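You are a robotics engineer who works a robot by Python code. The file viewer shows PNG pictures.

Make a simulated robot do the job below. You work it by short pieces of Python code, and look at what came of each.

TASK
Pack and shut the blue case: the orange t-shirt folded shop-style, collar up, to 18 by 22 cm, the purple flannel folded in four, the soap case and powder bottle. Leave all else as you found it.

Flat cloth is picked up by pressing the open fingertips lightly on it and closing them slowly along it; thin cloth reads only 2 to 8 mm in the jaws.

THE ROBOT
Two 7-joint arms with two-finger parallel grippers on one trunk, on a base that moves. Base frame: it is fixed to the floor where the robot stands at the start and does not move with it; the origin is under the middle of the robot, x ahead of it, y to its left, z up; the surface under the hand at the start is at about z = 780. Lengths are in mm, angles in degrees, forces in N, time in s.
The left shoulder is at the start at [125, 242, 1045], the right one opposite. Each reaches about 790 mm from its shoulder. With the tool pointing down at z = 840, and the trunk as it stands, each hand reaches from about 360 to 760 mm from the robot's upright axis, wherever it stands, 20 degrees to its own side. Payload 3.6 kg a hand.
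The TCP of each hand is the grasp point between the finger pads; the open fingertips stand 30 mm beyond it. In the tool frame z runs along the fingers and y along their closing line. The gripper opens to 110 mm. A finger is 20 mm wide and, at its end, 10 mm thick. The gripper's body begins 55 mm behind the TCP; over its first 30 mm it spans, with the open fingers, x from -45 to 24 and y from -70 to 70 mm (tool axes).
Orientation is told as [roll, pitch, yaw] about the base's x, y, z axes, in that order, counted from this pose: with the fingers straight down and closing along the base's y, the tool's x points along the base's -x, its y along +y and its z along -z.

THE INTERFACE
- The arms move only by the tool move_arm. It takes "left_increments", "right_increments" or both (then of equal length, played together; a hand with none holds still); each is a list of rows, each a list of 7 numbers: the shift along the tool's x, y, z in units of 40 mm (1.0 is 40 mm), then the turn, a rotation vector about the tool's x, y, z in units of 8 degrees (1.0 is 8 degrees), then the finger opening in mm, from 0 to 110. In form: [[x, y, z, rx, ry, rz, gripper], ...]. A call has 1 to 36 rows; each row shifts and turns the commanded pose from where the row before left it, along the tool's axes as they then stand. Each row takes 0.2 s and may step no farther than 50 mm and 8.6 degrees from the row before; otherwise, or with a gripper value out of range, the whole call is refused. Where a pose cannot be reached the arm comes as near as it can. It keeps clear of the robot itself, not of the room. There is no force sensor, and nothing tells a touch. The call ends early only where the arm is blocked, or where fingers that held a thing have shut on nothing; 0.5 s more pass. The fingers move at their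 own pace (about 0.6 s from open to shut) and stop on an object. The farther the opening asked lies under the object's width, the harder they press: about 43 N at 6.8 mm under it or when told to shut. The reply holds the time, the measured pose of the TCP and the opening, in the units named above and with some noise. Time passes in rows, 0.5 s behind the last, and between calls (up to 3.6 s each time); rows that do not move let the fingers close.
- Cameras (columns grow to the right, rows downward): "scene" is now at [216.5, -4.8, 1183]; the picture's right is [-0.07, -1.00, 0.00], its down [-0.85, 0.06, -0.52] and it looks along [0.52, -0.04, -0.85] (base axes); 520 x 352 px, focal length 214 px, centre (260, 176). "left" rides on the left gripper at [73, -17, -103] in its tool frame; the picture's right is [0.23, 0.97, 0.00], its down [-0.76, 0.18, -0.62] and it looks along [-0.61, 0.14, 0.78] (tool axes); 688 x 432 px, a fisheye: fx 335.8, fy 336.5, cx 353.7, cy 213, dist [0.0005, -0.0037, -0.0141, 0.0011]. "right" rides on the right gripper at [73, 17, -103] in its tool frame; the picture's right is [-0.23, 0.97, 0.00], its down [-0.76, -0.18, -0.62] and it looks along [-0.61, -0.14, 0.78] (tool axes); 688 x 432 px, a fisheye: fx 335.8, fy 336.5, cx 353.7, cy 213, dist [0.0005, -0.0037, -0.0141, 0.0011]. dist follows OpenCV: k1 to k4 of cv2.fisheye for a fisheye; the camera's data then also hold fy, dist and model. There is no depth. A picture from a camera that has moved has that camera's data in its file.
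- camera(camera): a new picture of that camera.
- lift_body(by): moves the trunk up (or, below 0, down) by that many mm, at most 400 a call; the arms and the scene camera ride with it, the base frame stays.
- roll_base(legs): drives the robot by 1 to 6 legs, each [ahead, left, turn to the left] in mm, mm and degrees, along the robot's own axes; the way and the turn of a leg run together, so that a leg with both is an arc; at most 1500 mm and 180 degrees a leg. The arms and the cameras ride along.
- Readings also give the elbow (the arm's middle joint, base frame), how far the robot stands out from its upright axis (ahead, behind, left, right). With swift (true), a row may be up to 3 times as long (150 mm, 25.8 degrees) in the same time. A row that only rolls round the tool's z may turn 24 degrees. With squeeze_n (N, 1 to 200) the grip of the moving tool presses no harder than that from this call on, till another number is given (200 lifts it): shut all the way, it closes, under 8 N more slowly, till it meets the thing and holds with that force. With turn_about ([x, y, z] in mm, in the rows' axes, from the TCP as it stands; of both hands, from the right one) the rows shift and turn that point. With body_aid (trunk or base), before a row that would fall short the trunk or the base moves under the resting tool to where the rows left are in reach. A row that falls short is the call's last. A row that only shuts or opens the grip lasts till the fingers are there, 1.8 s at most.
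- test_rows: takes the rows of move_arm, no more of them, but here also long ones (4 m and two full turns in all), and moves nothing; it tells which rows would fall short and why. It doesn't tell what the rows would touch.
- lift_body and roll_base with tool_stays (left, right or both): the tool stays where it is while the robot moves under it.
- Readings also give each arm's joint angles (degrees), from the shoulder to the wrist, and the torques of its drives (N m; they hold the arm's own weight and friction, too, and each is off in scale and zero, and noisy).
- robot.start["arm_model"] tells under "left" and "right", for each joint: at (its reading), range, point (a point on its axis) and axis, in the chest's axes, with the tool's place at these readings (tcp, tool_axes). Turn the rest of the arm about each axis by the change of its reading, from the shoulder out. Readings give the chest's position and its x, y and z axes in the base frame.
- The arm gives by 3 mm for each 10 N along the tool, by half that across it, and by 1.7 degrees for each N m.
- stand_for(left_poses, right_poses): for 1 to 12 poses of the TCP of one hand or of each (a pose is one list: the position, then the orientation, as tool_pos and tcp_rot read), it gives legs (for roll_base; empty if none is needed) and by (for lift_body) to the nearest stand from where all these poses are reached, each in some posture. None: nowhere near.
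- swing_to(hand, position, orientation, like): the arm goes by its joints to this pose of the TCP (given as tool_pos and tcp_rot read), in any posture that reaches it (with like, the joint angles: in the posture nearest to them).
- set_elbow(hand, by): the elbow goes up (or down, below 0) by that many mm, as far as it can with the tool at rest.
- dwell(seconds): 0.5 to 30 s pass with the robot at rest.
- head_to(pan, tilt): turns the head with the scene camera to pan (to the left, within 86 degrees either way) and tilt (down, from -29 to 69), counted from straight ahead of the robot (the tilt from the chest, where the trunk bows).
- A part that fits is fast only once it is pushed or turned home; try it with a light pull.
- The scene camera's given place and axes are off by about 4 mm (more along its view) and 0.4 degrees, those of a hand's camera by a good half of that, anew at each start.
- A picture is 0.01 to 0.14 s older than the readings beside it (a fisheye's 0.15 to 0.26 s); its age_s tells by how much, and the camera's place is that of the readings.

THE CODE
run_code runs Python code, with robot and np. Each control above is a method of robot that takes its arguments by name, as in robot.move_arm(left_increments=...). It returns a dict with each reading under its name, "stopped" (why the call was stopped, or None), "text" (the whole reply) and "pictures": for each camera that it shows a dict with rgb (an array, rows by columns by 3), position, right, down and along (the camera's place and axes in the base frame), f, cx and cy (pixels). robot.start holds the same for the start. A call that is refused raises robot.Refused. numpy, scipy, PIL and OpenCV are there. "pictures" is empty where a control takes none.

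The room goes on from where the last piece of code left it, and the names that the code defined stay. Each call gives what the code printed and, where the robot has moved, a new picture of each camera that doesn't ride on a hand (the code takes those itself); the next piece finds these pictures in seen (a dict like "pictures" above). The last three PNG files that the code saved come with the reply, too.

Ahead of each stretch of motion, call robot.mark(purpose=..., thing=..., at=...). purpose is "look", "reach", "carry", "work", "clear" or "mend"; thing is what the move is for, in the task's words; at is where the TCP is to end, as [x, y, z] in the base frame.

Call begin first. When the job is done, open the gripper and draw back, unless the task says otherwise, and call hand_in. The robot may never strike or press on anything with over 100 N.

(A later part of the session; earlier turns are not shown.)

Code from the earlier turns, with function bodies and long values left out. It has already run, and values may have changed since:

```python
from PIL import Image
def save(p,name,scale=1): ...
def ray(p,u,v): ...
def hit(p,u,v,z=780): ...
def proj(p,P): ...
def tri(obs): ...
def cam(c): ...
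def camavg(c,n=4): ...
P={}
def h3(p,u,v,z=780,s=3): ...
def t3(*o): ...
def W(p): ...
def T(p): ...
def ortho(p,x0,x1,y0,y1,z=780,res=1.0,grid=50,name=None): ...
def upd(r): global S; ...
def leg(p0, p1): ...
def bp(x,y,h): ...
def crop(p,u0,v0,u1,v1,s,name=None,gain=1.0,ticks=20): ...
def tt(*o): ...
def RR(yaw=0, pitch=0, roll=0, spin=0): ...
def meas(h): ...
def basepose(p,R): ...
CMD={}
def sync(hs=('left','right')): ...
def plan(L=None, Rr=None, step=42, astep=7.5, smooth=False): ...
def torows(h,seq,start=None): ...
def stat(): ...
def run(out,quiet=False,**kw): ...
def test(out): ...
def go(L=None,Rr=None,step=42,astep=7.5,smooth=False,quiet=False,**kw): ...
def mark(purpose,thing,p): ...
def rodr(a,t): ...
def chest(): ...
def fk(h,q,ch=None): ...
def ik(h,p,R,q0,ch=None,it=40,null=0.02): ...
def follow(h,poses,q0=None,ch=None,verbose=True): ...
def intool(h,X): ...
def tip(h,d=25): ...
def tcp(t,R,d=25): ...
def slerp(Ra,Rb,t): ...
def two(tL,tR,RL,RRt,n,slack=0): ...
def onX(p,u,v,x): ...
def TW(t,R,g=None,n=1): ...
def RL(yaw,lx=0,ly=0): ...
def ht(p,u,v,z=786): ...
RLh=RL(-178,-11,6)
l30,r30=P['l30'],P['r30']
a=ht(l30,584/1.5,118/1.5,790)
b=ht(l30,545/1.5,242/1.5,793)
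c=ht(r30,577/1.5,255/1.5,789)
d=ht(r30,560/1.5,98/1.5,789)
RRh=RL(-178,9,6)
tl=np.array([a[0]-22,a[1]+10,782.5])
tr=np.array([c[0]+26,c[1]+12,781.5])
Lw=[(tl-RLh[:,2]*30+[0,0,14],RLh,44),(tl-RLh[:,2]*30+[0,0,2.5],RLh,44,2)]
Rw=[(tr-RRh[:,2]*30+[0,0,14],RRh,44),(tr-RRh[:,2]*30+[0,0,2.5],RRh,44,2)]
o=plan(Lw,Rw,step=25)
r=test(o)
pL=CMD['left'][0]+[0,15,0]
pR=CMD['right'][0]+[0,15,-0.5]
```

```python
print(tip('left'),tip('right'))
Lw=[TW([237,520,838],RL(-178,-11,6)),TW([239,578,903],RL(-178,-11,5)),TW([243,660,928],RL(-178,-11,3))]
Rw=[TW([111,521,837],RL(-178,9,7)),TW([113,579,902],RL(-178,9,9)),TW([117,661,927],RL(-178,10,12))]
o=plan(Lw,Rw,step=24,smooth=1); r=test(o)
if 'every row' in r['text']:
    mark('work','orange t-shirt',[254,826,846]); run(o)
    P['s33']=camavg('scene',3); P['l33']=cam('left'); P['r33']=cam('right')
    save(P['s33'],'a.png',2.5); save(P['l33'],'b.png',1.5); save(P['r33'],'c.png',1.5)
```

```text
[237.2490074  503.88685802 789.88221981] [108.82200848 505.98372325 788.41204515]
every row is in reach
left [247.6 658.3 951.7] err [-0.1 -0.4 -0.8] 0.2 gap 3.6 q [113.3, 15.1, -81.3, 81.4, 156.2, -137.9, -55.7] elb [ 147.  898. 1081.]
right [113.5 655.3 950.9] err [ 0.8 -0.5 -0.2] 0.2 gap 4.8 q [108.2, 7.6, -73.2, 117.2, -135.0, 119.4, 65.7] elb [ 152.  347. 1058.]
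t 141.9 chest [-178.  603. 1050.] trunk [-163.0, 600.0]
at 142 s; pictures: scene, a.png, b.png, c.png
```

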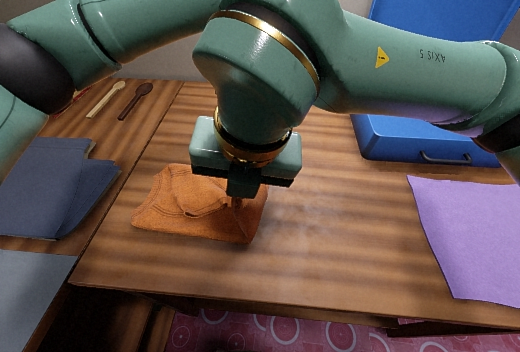

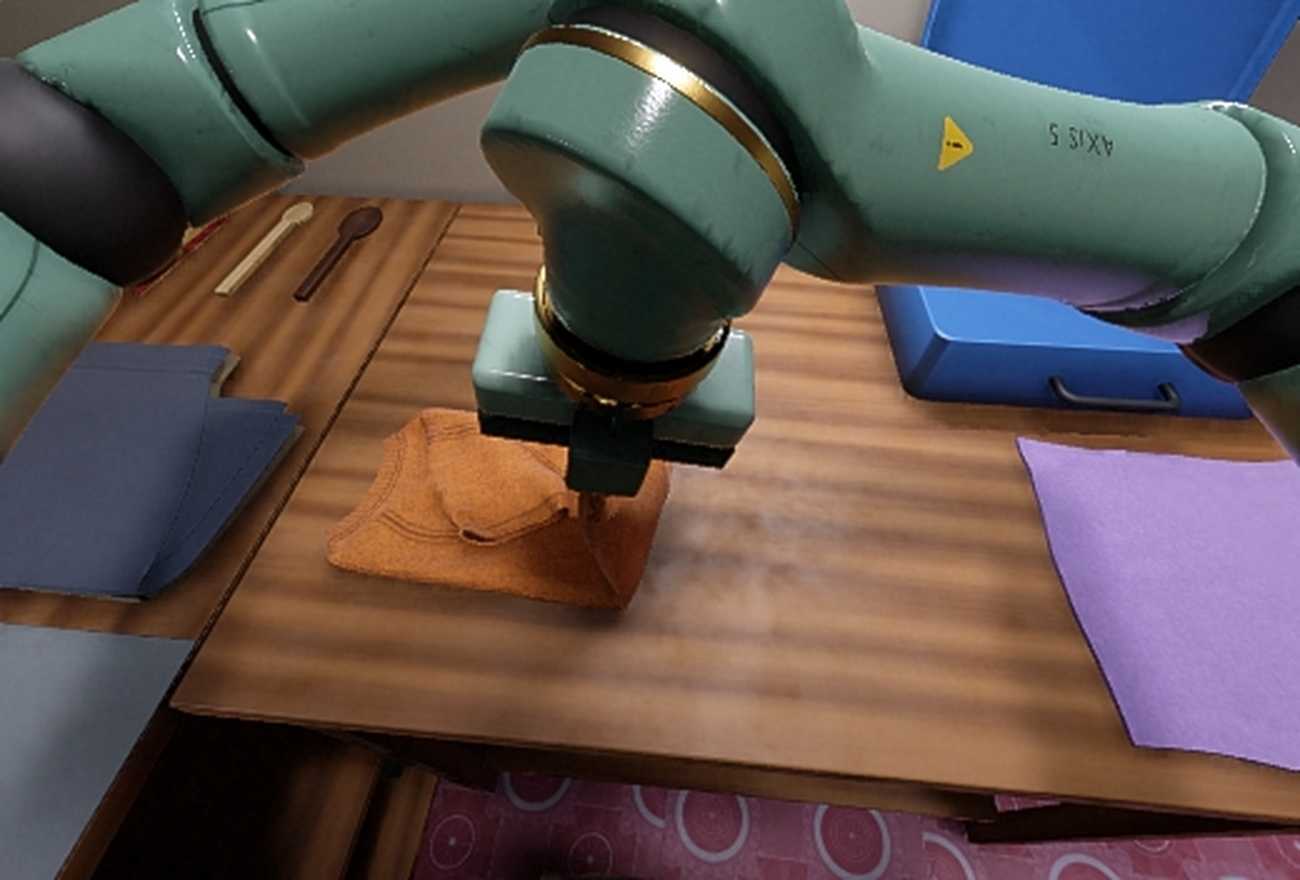

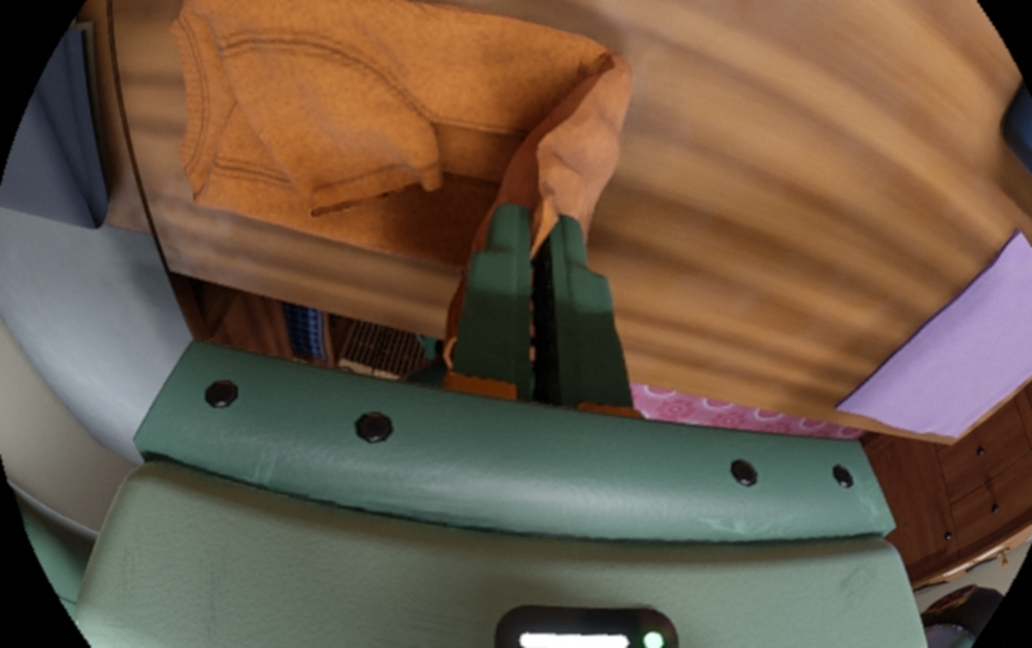

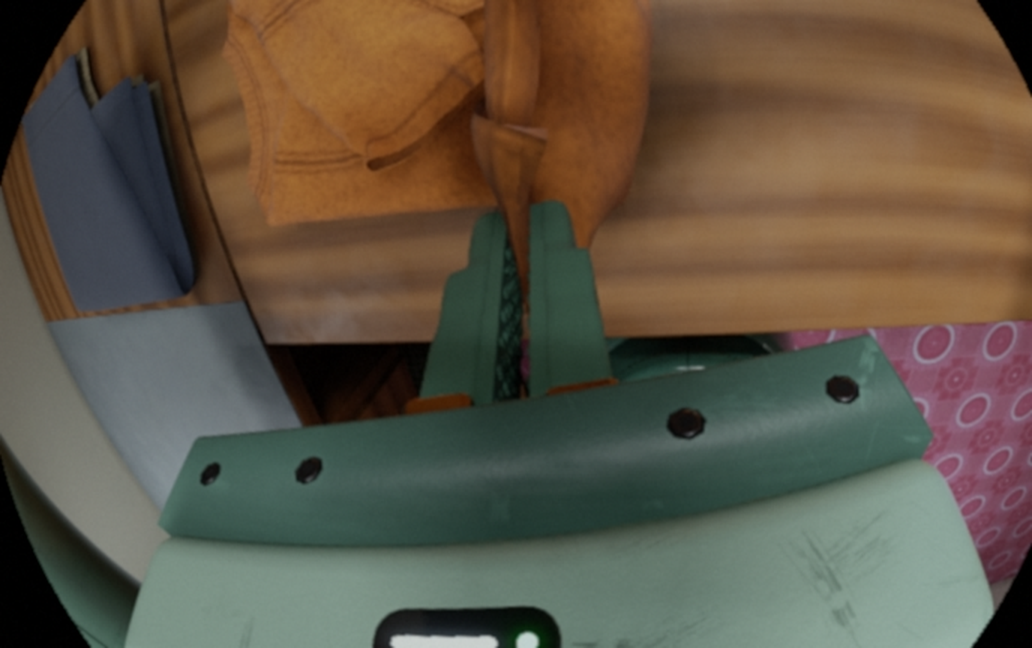

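```python
Lw=[TW([247,755,898],RL(-178,-11,0)),TW([251,822,824],RL(-178,-11,-3))]
Rw=[TW([121,756,897],RL(-178,10,17)),TW([125,824,822],RL(-178,10,20))]
o=plan(Lw,Rw,step=24,smooth=1); r=test(o)
if 'every row' in r['text']:
    run(o)
    P['s34']=camavg('scene',4); P['l34']=camavg('left',2); P['r34']=camavg('right',2)
    save(P['s34'],'a.png',2.5)
    a=ortho(P['l34'],40,340,620,950,z=792,res=0.5); b=ortho(P['r34'],40,340,620,950,z=792,res=0.5)
    Image.fromarray(np.hstack([a,b])).save('b.png'); save(P['l34'],'c.png',1.5)
```

```text
every row is in reach
left [256.5 822.7 848.4] err [ 0.7 -0.6 -0.1] 0.3 gap 3.6 q [91.0, 41.3, -68.4, 94.2, 139.1, -134.3, -76.2] elb [  87. 1031.  984.]
right [121.7 814.7 845.4] err [ 0.8 -0.8  0.2] 0.1 gap 4.8 q [97.0, -14.1, -86.0, 90.9, -142.7, 95.4, 73.7] elb [132. 465. 994.]
t 145.6 chest [-178.  604. 1050.] trunk [-163.0, 600.0]
at 146 s; pictures: scene, a.png, b.png, c.png
```

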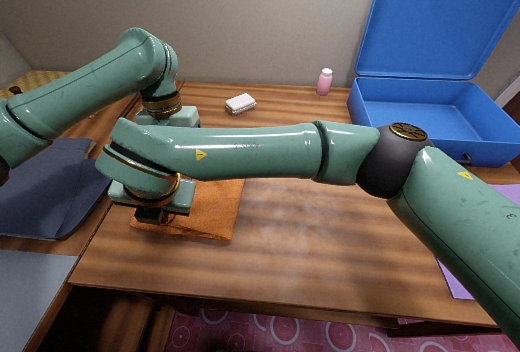

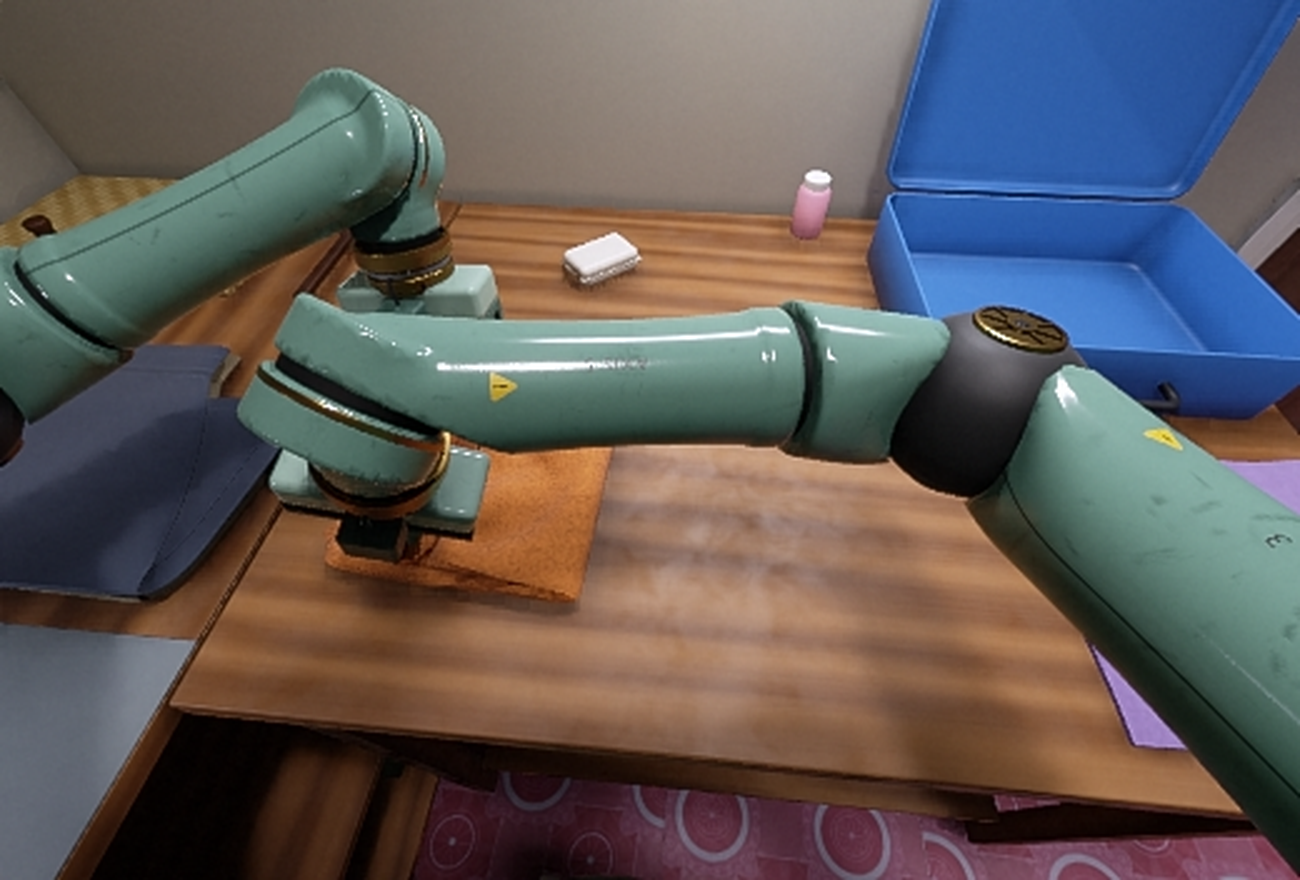

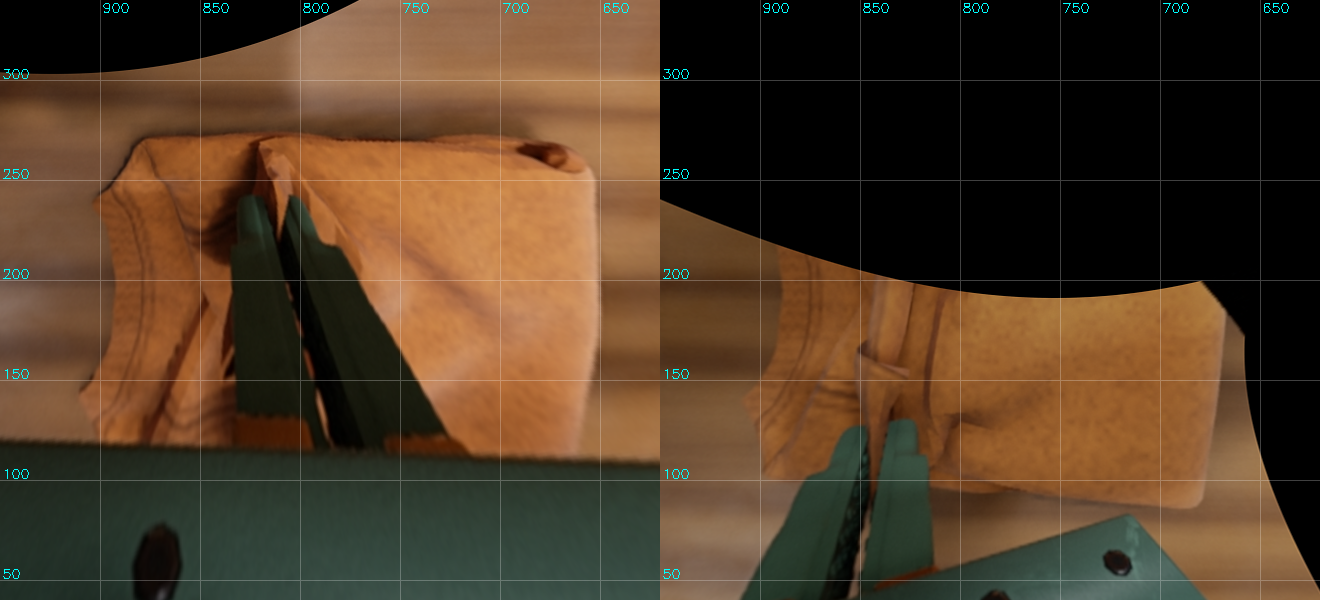

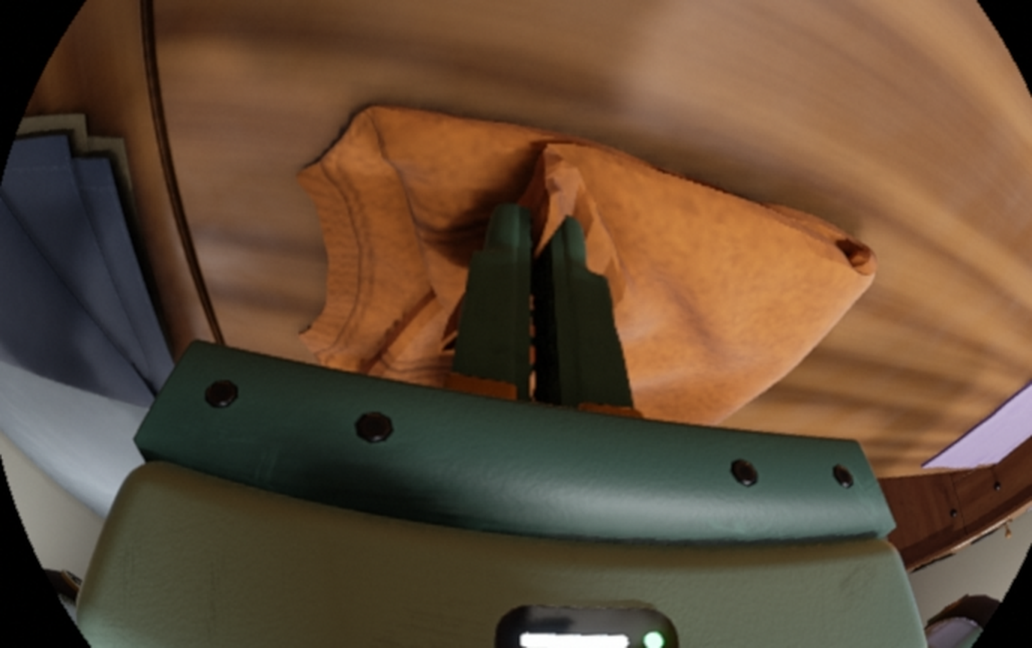

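```python
s34,l34,r34=P['s34'],P['l34'],P['r34']
for z in(792,800): print(z,ht(s34,579/2.5-.3,597/2.5-.3,z),ht(s34,612/2.5-.3,450/2.5-.3,z),'shoulder',ht(s34,326/2.5-.3,560/2.5-.3,z))
ortho(P['s27'],60,300,820,930,z=786,res=0.3,grid=20,name='a.png')
for z in(786,792): print('neck',ht(l34,298/1.5,172/1.5,z),ht(l34,300/1.5,335/1.5,z))
print('neck tri',tt((l34,298/1.5,172/1.5),(P['l33'],170/1.5,27/1.5)),tt((l34,300/1.5,335/1.5),(P['l33'],178/1.5,152/1.5)))
for z in(795,803,810): print('fold',z,ht(l34,876/1.5,265/1.5,z),ht(l34,790/1.5,370/1.5,z))
```

```text
792 [ 92.1 678.9 792. ] [235.5 672.1 792. ] shoulder [105.  887.7 792. ]
800 [ 89.  677.6 800. ] [229.5 670.9 800. ] shoulder [101.7 882.2 800. ]
neck [235.9 905.5 786. ] [134.4 912.3 786. ]
neck [240.4 903.1 792. ] [143.  909.7 792. ]
neck tri (array([235.9, 905.5, 786.7]), [0.5, 0.5]) (array([137.1, 911.5, 787.8]), [0.1, 0.1])
fold 795 [263.  662.9 795. ] [181.2 654.7 795. ]
fold 803 [267.8 673.5 803. ] [190.7 665.8 803. ]
fold 810 [272.  682.7 810. ] [199.  675.4 810. ]
at 146 s; pictures: a.png
```

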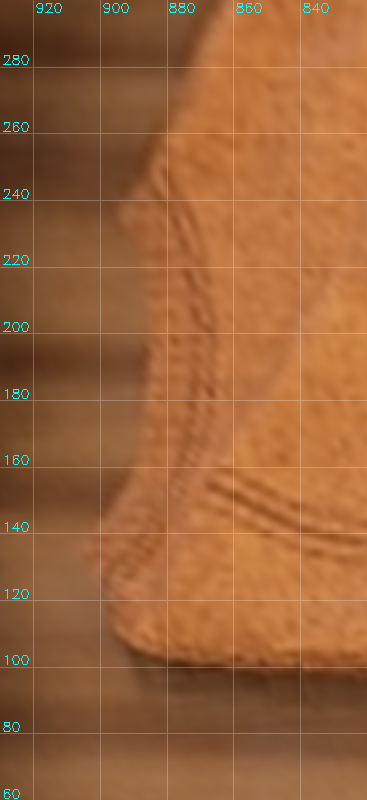

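```python
Lw=[TW([252,836,821],RL(-178,-11,-3),0,2),(None,None,22,2),TW([253,864,817],RL(-178,-11,0),22),TW([256,840,875],RL(-178,-11,2),36),([256,692,872],RL(-178,-11,8),56)]
Rw=[TW([126,838,820],RL(-178,10,22),0,2),(None,None,22,2),TW([127,866,819],RL(-178,10,28),22),TW([124,842,875],RL(-178,10,22),36),([110,698,872],RL(-178,9,8),56)]
o=plan(Lw,Rw,step=30); r=test(o)
if 'every row' in r['text']:
    k=2+2+1
    mark('work','orange t-shirt',Lw[2][0]); o1=plan(Lw[:3],Rw[:3],step=16); run(o1,True)
    mark('reach','orange t-shirt',[250,690,816]); go(Lw[3:],Rw[3:],step=36,smooth=1)
    P['s35']=camavg('scene',4); P['l35']=camavg('left',2); P['r35']=camavg('right',2)
    save(P['s35'],'a.png',2.5); save(P['l35'],'b.png',1.5); save(P['r35'],'c.png',1.5)
```

```text
every row is in reach
left [256.8 692.  872.3] err [ 0.8 -0.   0.3] 0.4 gap 55.8 q [104.8, 18.3, -83.7, 83.8, 145.1, -135.8, -60.1] elb [ 146.  915. 1033.]
right [110.4 697.8 872.1] err [ 0.4 -0.2  0.1] 0.2 gap 55.8 q [108.9, -0.1, -88.4, 110.2, -132.2, 104.7, 75.3] elb [ 152.  390. 1053.]
t 149.4 chest [-178.  604. 1049.] trunk [-163.0, 600.0]
at 149 s; pictures: scene, a.png, b.png, c.png
```

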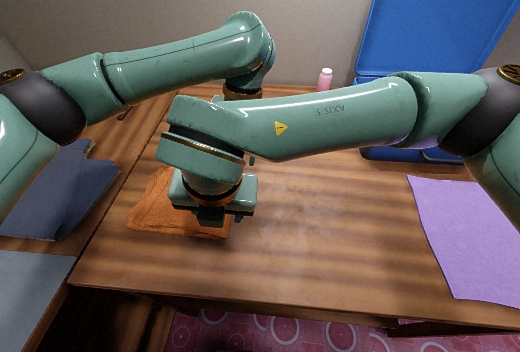

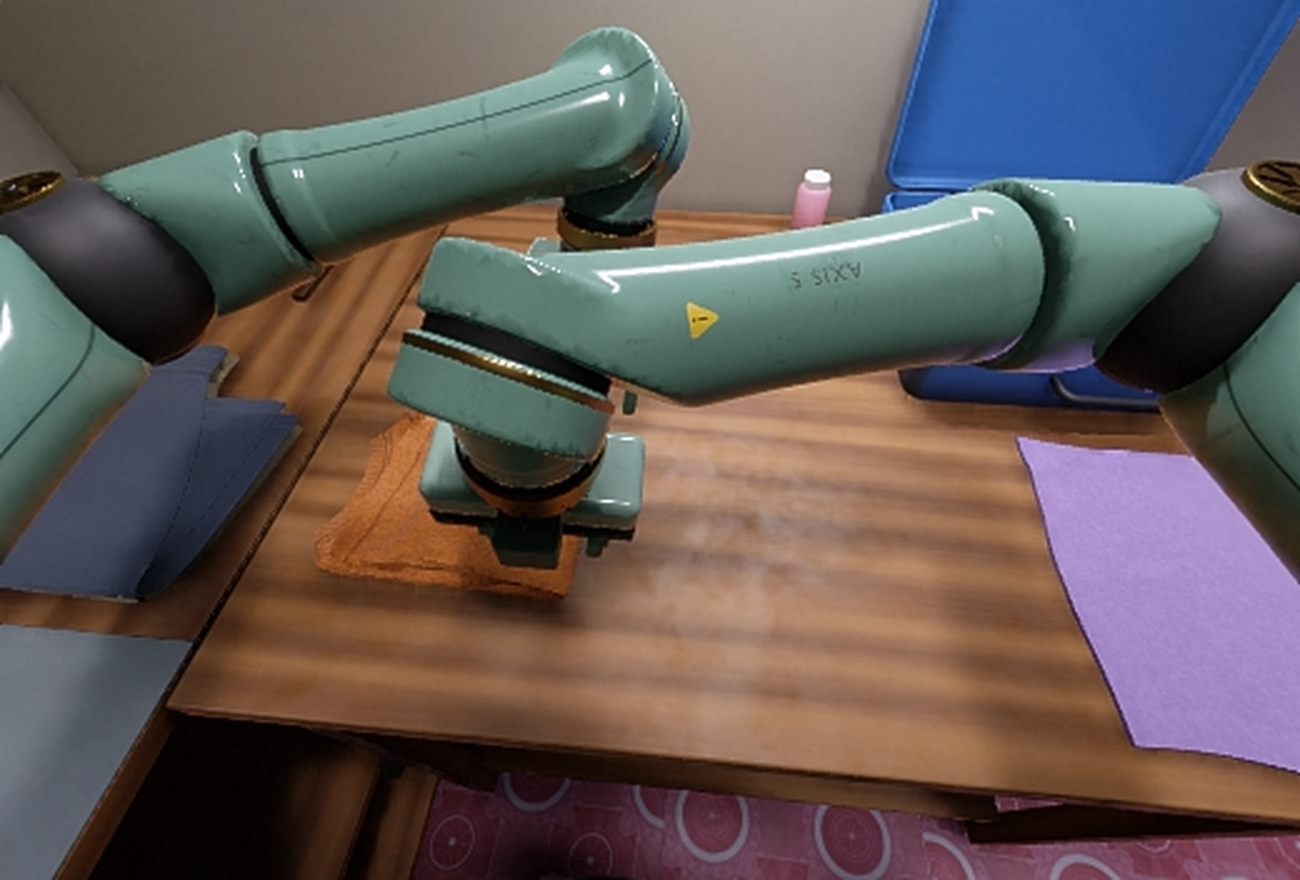

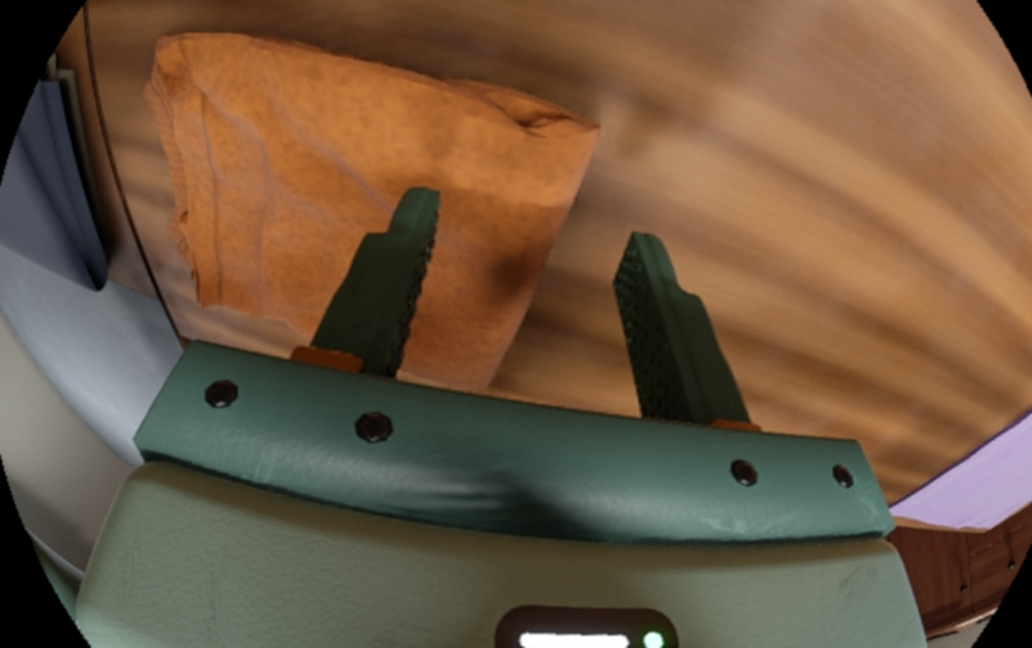

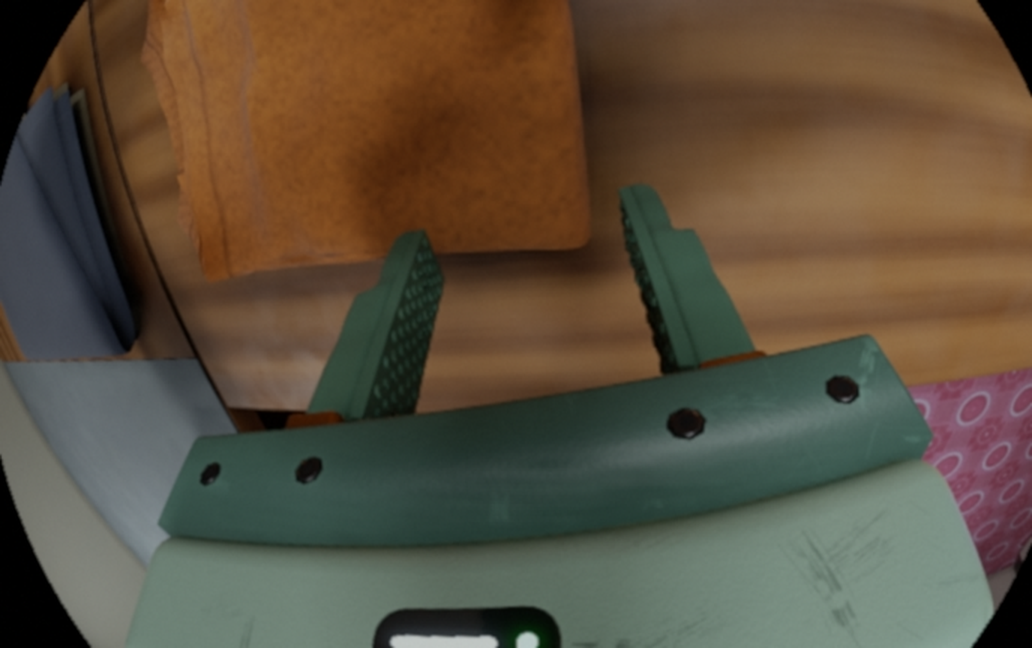

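```python
a=ortho(P['l35'],40,340,640,950,z=798,res=0.5); b=ortho(P['r35'],40,340,640,950,z=798,res=0.5)
Image.fromarray(np.hstack([a,b])).save('a.png')
a=ortho(P['s8'],280,700,0,440,z=863,res=0.7); b=ortho(P['s25'],280,700,0,440,z=863,res=0.7)
c=ortho(P['s8'],280,700,0,440,z=784,res=0.7); d=ortho(P['s0'],280,700,0,440,z=863,res=0.7)
Image.fromarray(np.vstack([np.hstack([a,b]),np.hstack([c,d])])).save('b.png')
crop(P['s17'],320,90,510,275,6,'c.png',1.2,10);
```

```text
at 149 s; pictures: a.png, b.png, c.png
```

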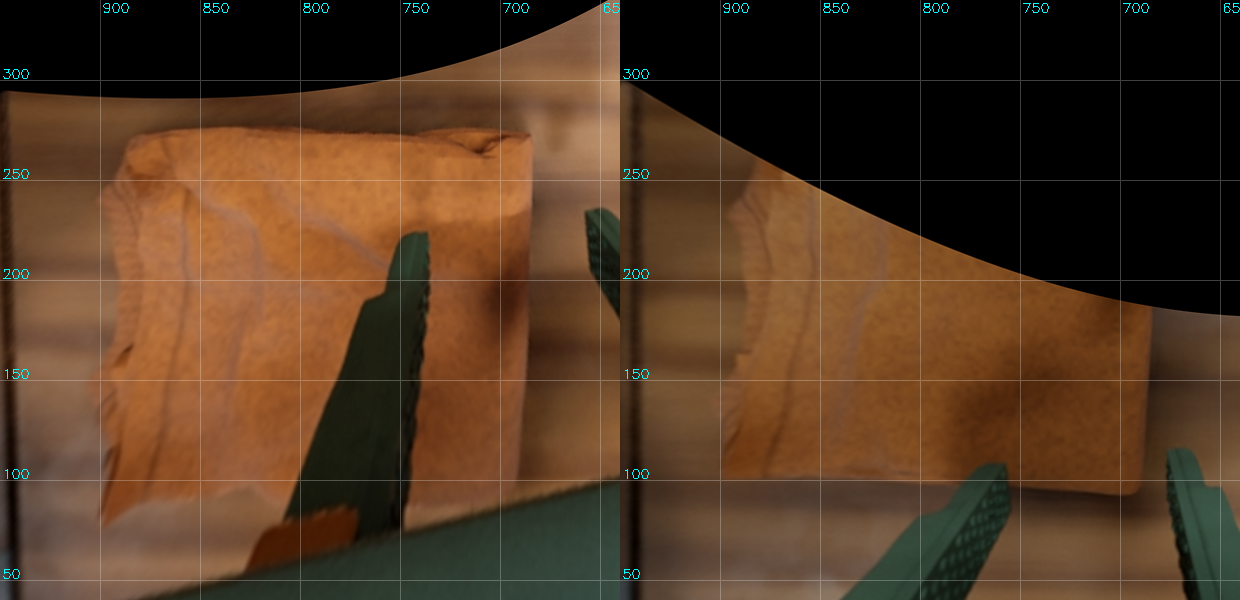

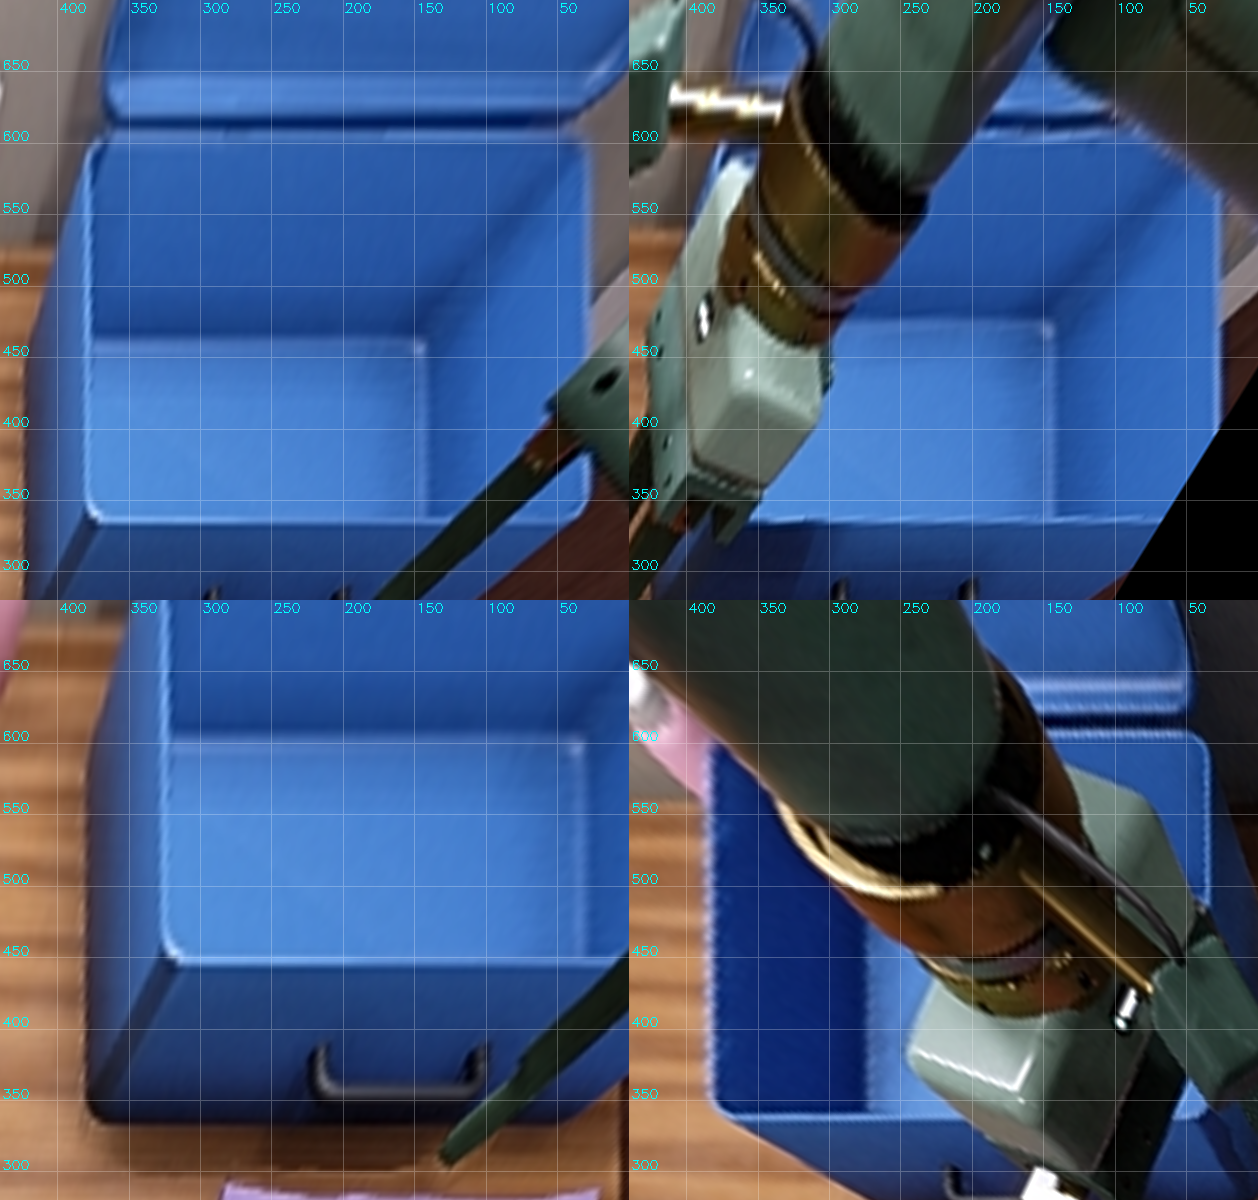

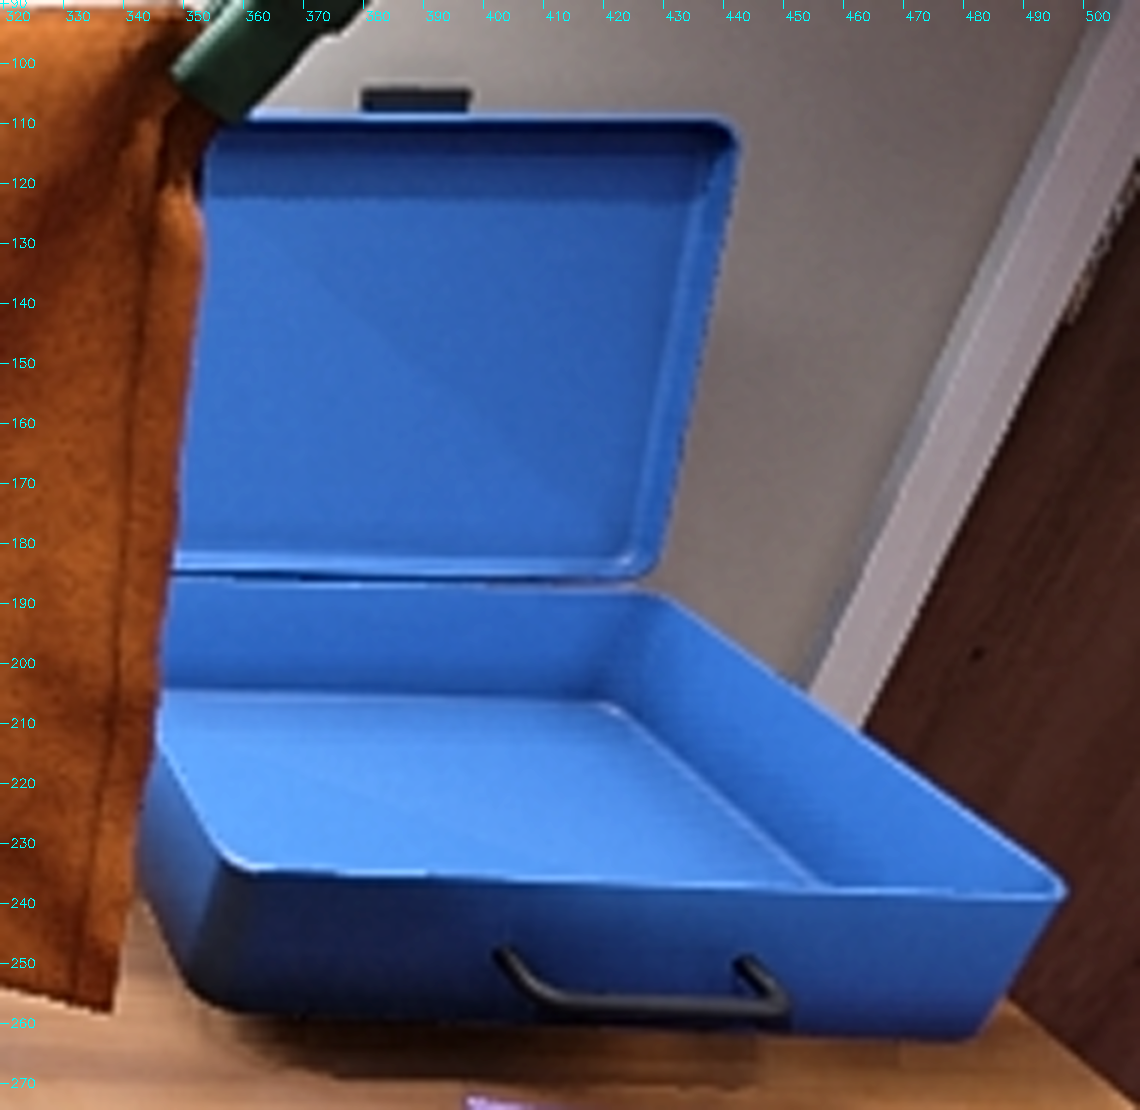

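```python
RLf=RL(-178,-10,10); RRf=RL(-178,9,10)
tl=np.array([251,695,789.]); tr=np.array([115,700,788.])
Lw=[(tl-RLf[:,2]*30+[0,0,22],RLf,46),(tl-RLf[:,2]*30+[0,0,-1],RLf,46,3)]
Rw=[(tr-RRf[:,2]*30+[0,0,22],RRf,46),(tr-RRf[:,2]*30+[0,0,-1],RRf,46,3)]
o=plan(Lw,Rw,step=25); r=test(o)
if 'every row' in r['text']:
    mark('reach','orange t-shirt',Lw[-1][0]); run(o); P['l36']=cam('left'); P['r36']=cam('right'); save(P['l36'],'a.png',1.5); save(P['r36'],'b.png',1.5)
```

```text
every row is in reach
left [256.8 689.6 819.6] err [ 0.7 -0.3  2.5] 0.3 gap 45.6 q [97.9, 17.1, -83.6, 83.3, 135.2, -133.4, -62.4] elb [145. 908. 997.]
right [111.2 695.1 818.9] err [0.8 0.2 2.7] 0.2 gap 45.9 q [102.2, 1.5, -93.4, 111.1, -138.1, 99.1, 78.2] elb [ 151.  382. 1014.]
t 150.9 chest [-178.  604. 1049.] trunk [-163.0, 600.0]
at 151 s; pictures: scene, a.png, b.png
```

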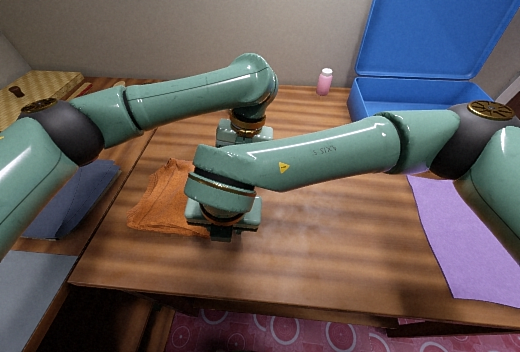

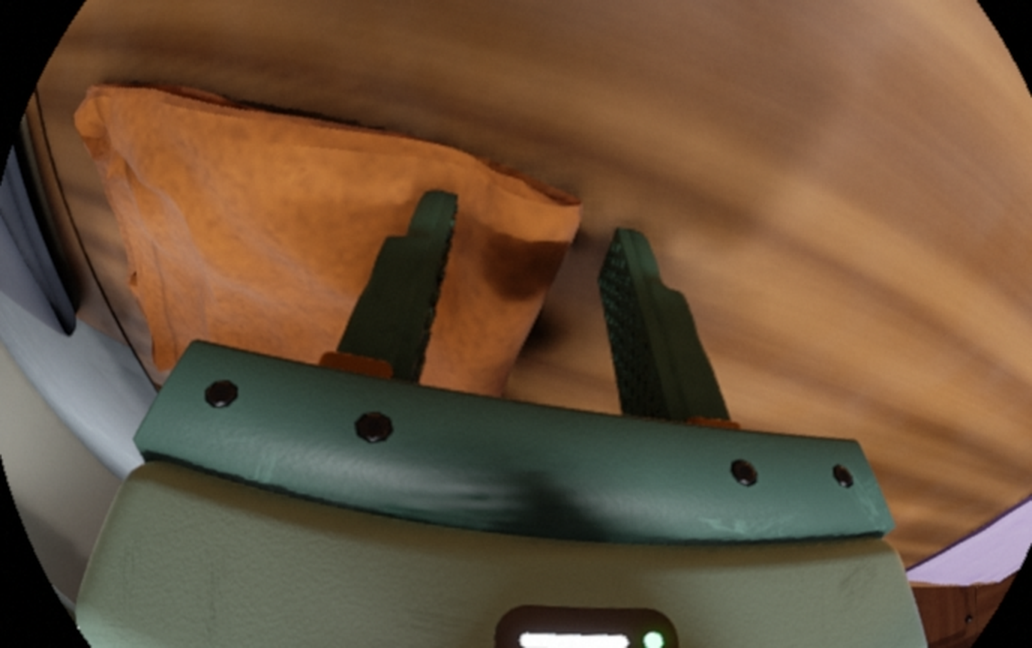

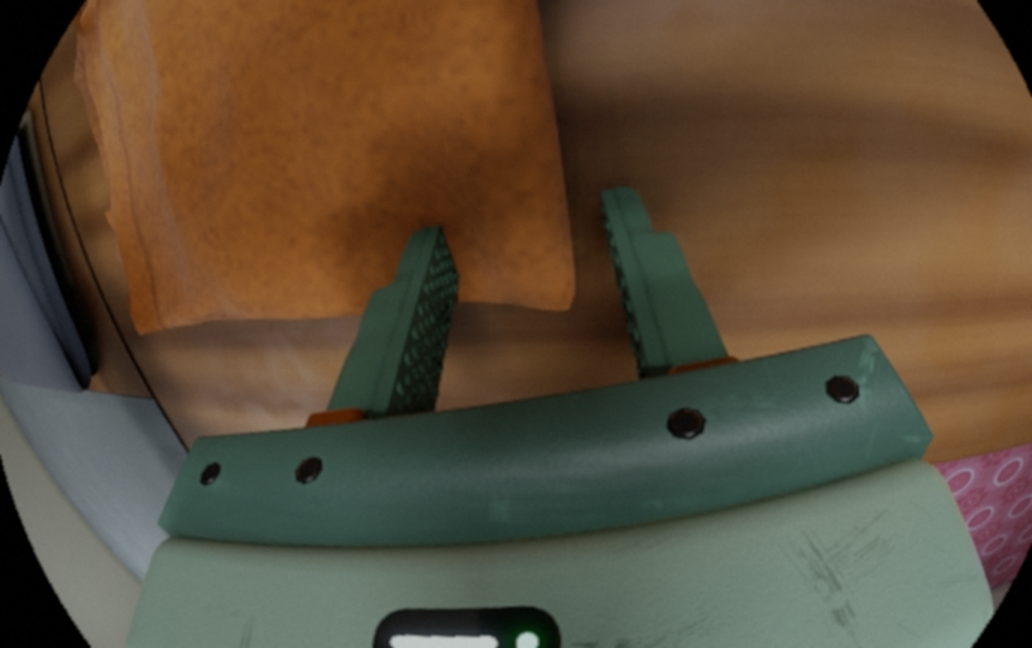

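```python
pL=CMD['left'][0]+[0,12,-2]; pR=CMD['right'][0]+[0,12,-2]
mark('carry','orange t-shirt',pL)
go([(pL,None,16,5),(None,None,0,1)],[(pR,None,16,5),(None,None,0,1)])
P['l37']=cam('left'); P['r37']=cam('right'); save(P['l37'],'a.png',1.5); save(P['r37'],'b.png',1.5)
print(tip('left'),tip('right'))
```

```text
left [256.4 700.1 820.7] err [ 0.3 -1.8  5.6] 0.1 gap 6.9 q [98.1, 18.7, -83.8, 84.5, 135.4, -133.7, -62.6] elb [142. 917. 998.]
right [110.7 706.  819.3] err [ 0.3 -0.8  5.1] 0.2 gap 8.1 q [102.2, -0.4, -93.3, 109.1, -138.2, 98.9, 78.2] elb [ 150.  392. 1014.]
t 157.0 chest [-179.  603. 1049.] trunk [-163.0, 600.0]
[251.85543935 706.14456065 790.85143763] [114.22942627 711.14213202 789.86521106]
at 157 s; pictures: scene, a.png, b.png
```

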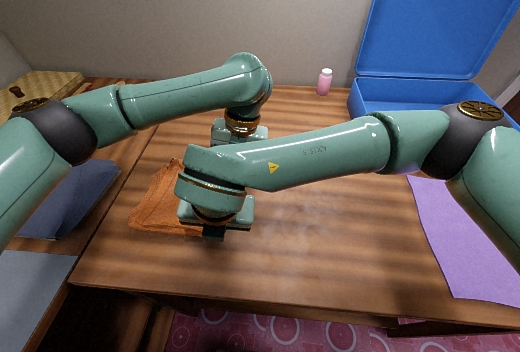

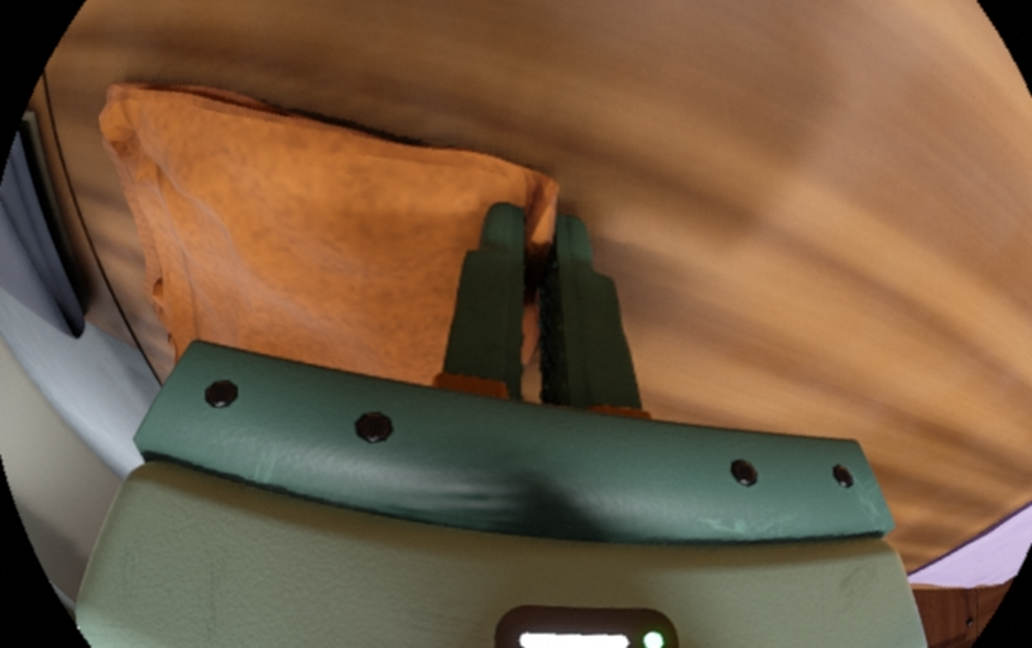

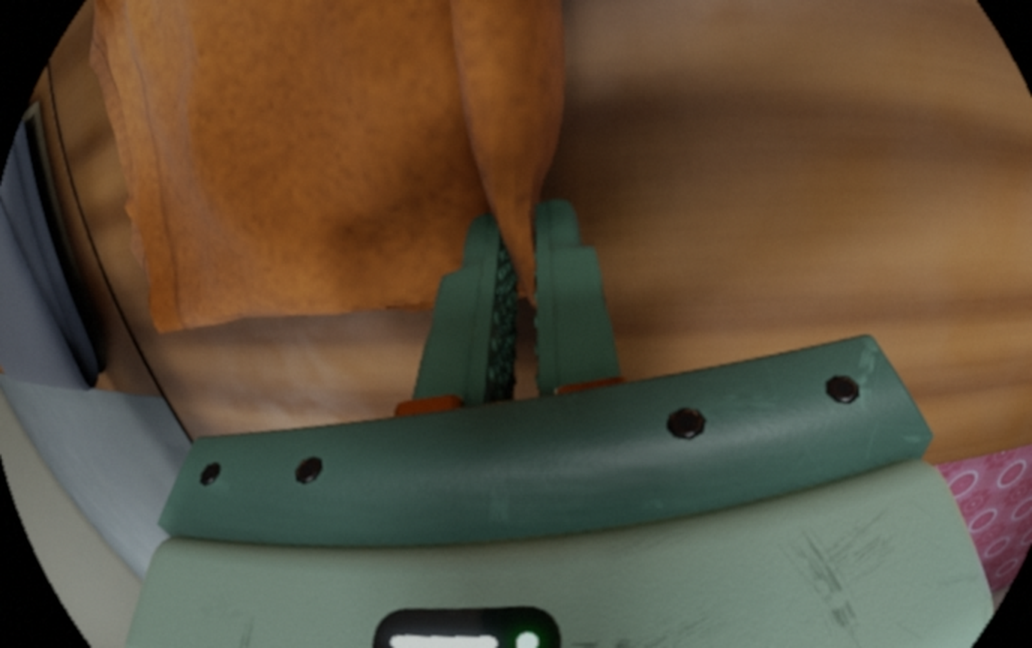

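```python
Lw=[TW([252,715,870],RL(-178,-10,6)),TW([264,722,1005],RL(-178,-8,0))]
Rw=[TW([114,720,869],RL(-178,9,6)),TW([126,727,1004],RL(-178,10,0))]
o1=plan(Lw,Rw,step=24,smooth=1)
save_cmd=dict(CMD)
for h in o1: CMD[h]=(o1[h][-1][0],o1[h][-1][1])
o2=two([280,690,1108],[280,552,1108],RL(-90,28,-11),RL(-90,28,10),15,0)
CMD.update(save_cmd)
o={h:o1[h]+o2[h] for h in o1}; r=test(o); print(len(o['left']))
if 'every row' in r['text']:
    mark('carry','orange t-shirt',[380,275,828]); run(o)
    upd(robot.head_to(pan=0,tilt=38))
    P['s38']=camavg('scene',3); P['l38']=cam('left'); P['r38']=cam('right')
    save(P['s38'],'a.png',3); save(P['l38'],'b.png',1.5); save(P['r38'],'c.png',1.5)
```

```text
every row is in reach
25
left [ 269.1  694.4 1129.6] err [ 0.7  0.2 -0.2] 0.4 gap 6.3 q [152.9, 30.1, -102.1, 97.5, 136.2, -91.0, 4.0] elb [  44.  976. 1242.]
right [ 268.9  548.7 1130.9] err [0.5 0.6 1.1] 0.4 gap 6.9 q [143.1, 24.2, -88.6, 94.1, -112.3, 103.5, -50.0] elb [  80.  260. 1217.]
t 163.5 chest [-178.  604. 1049.] trunk [-163.0, 600.0]
at 165 s; pictures: scene, a.png, b.png, c.png
```

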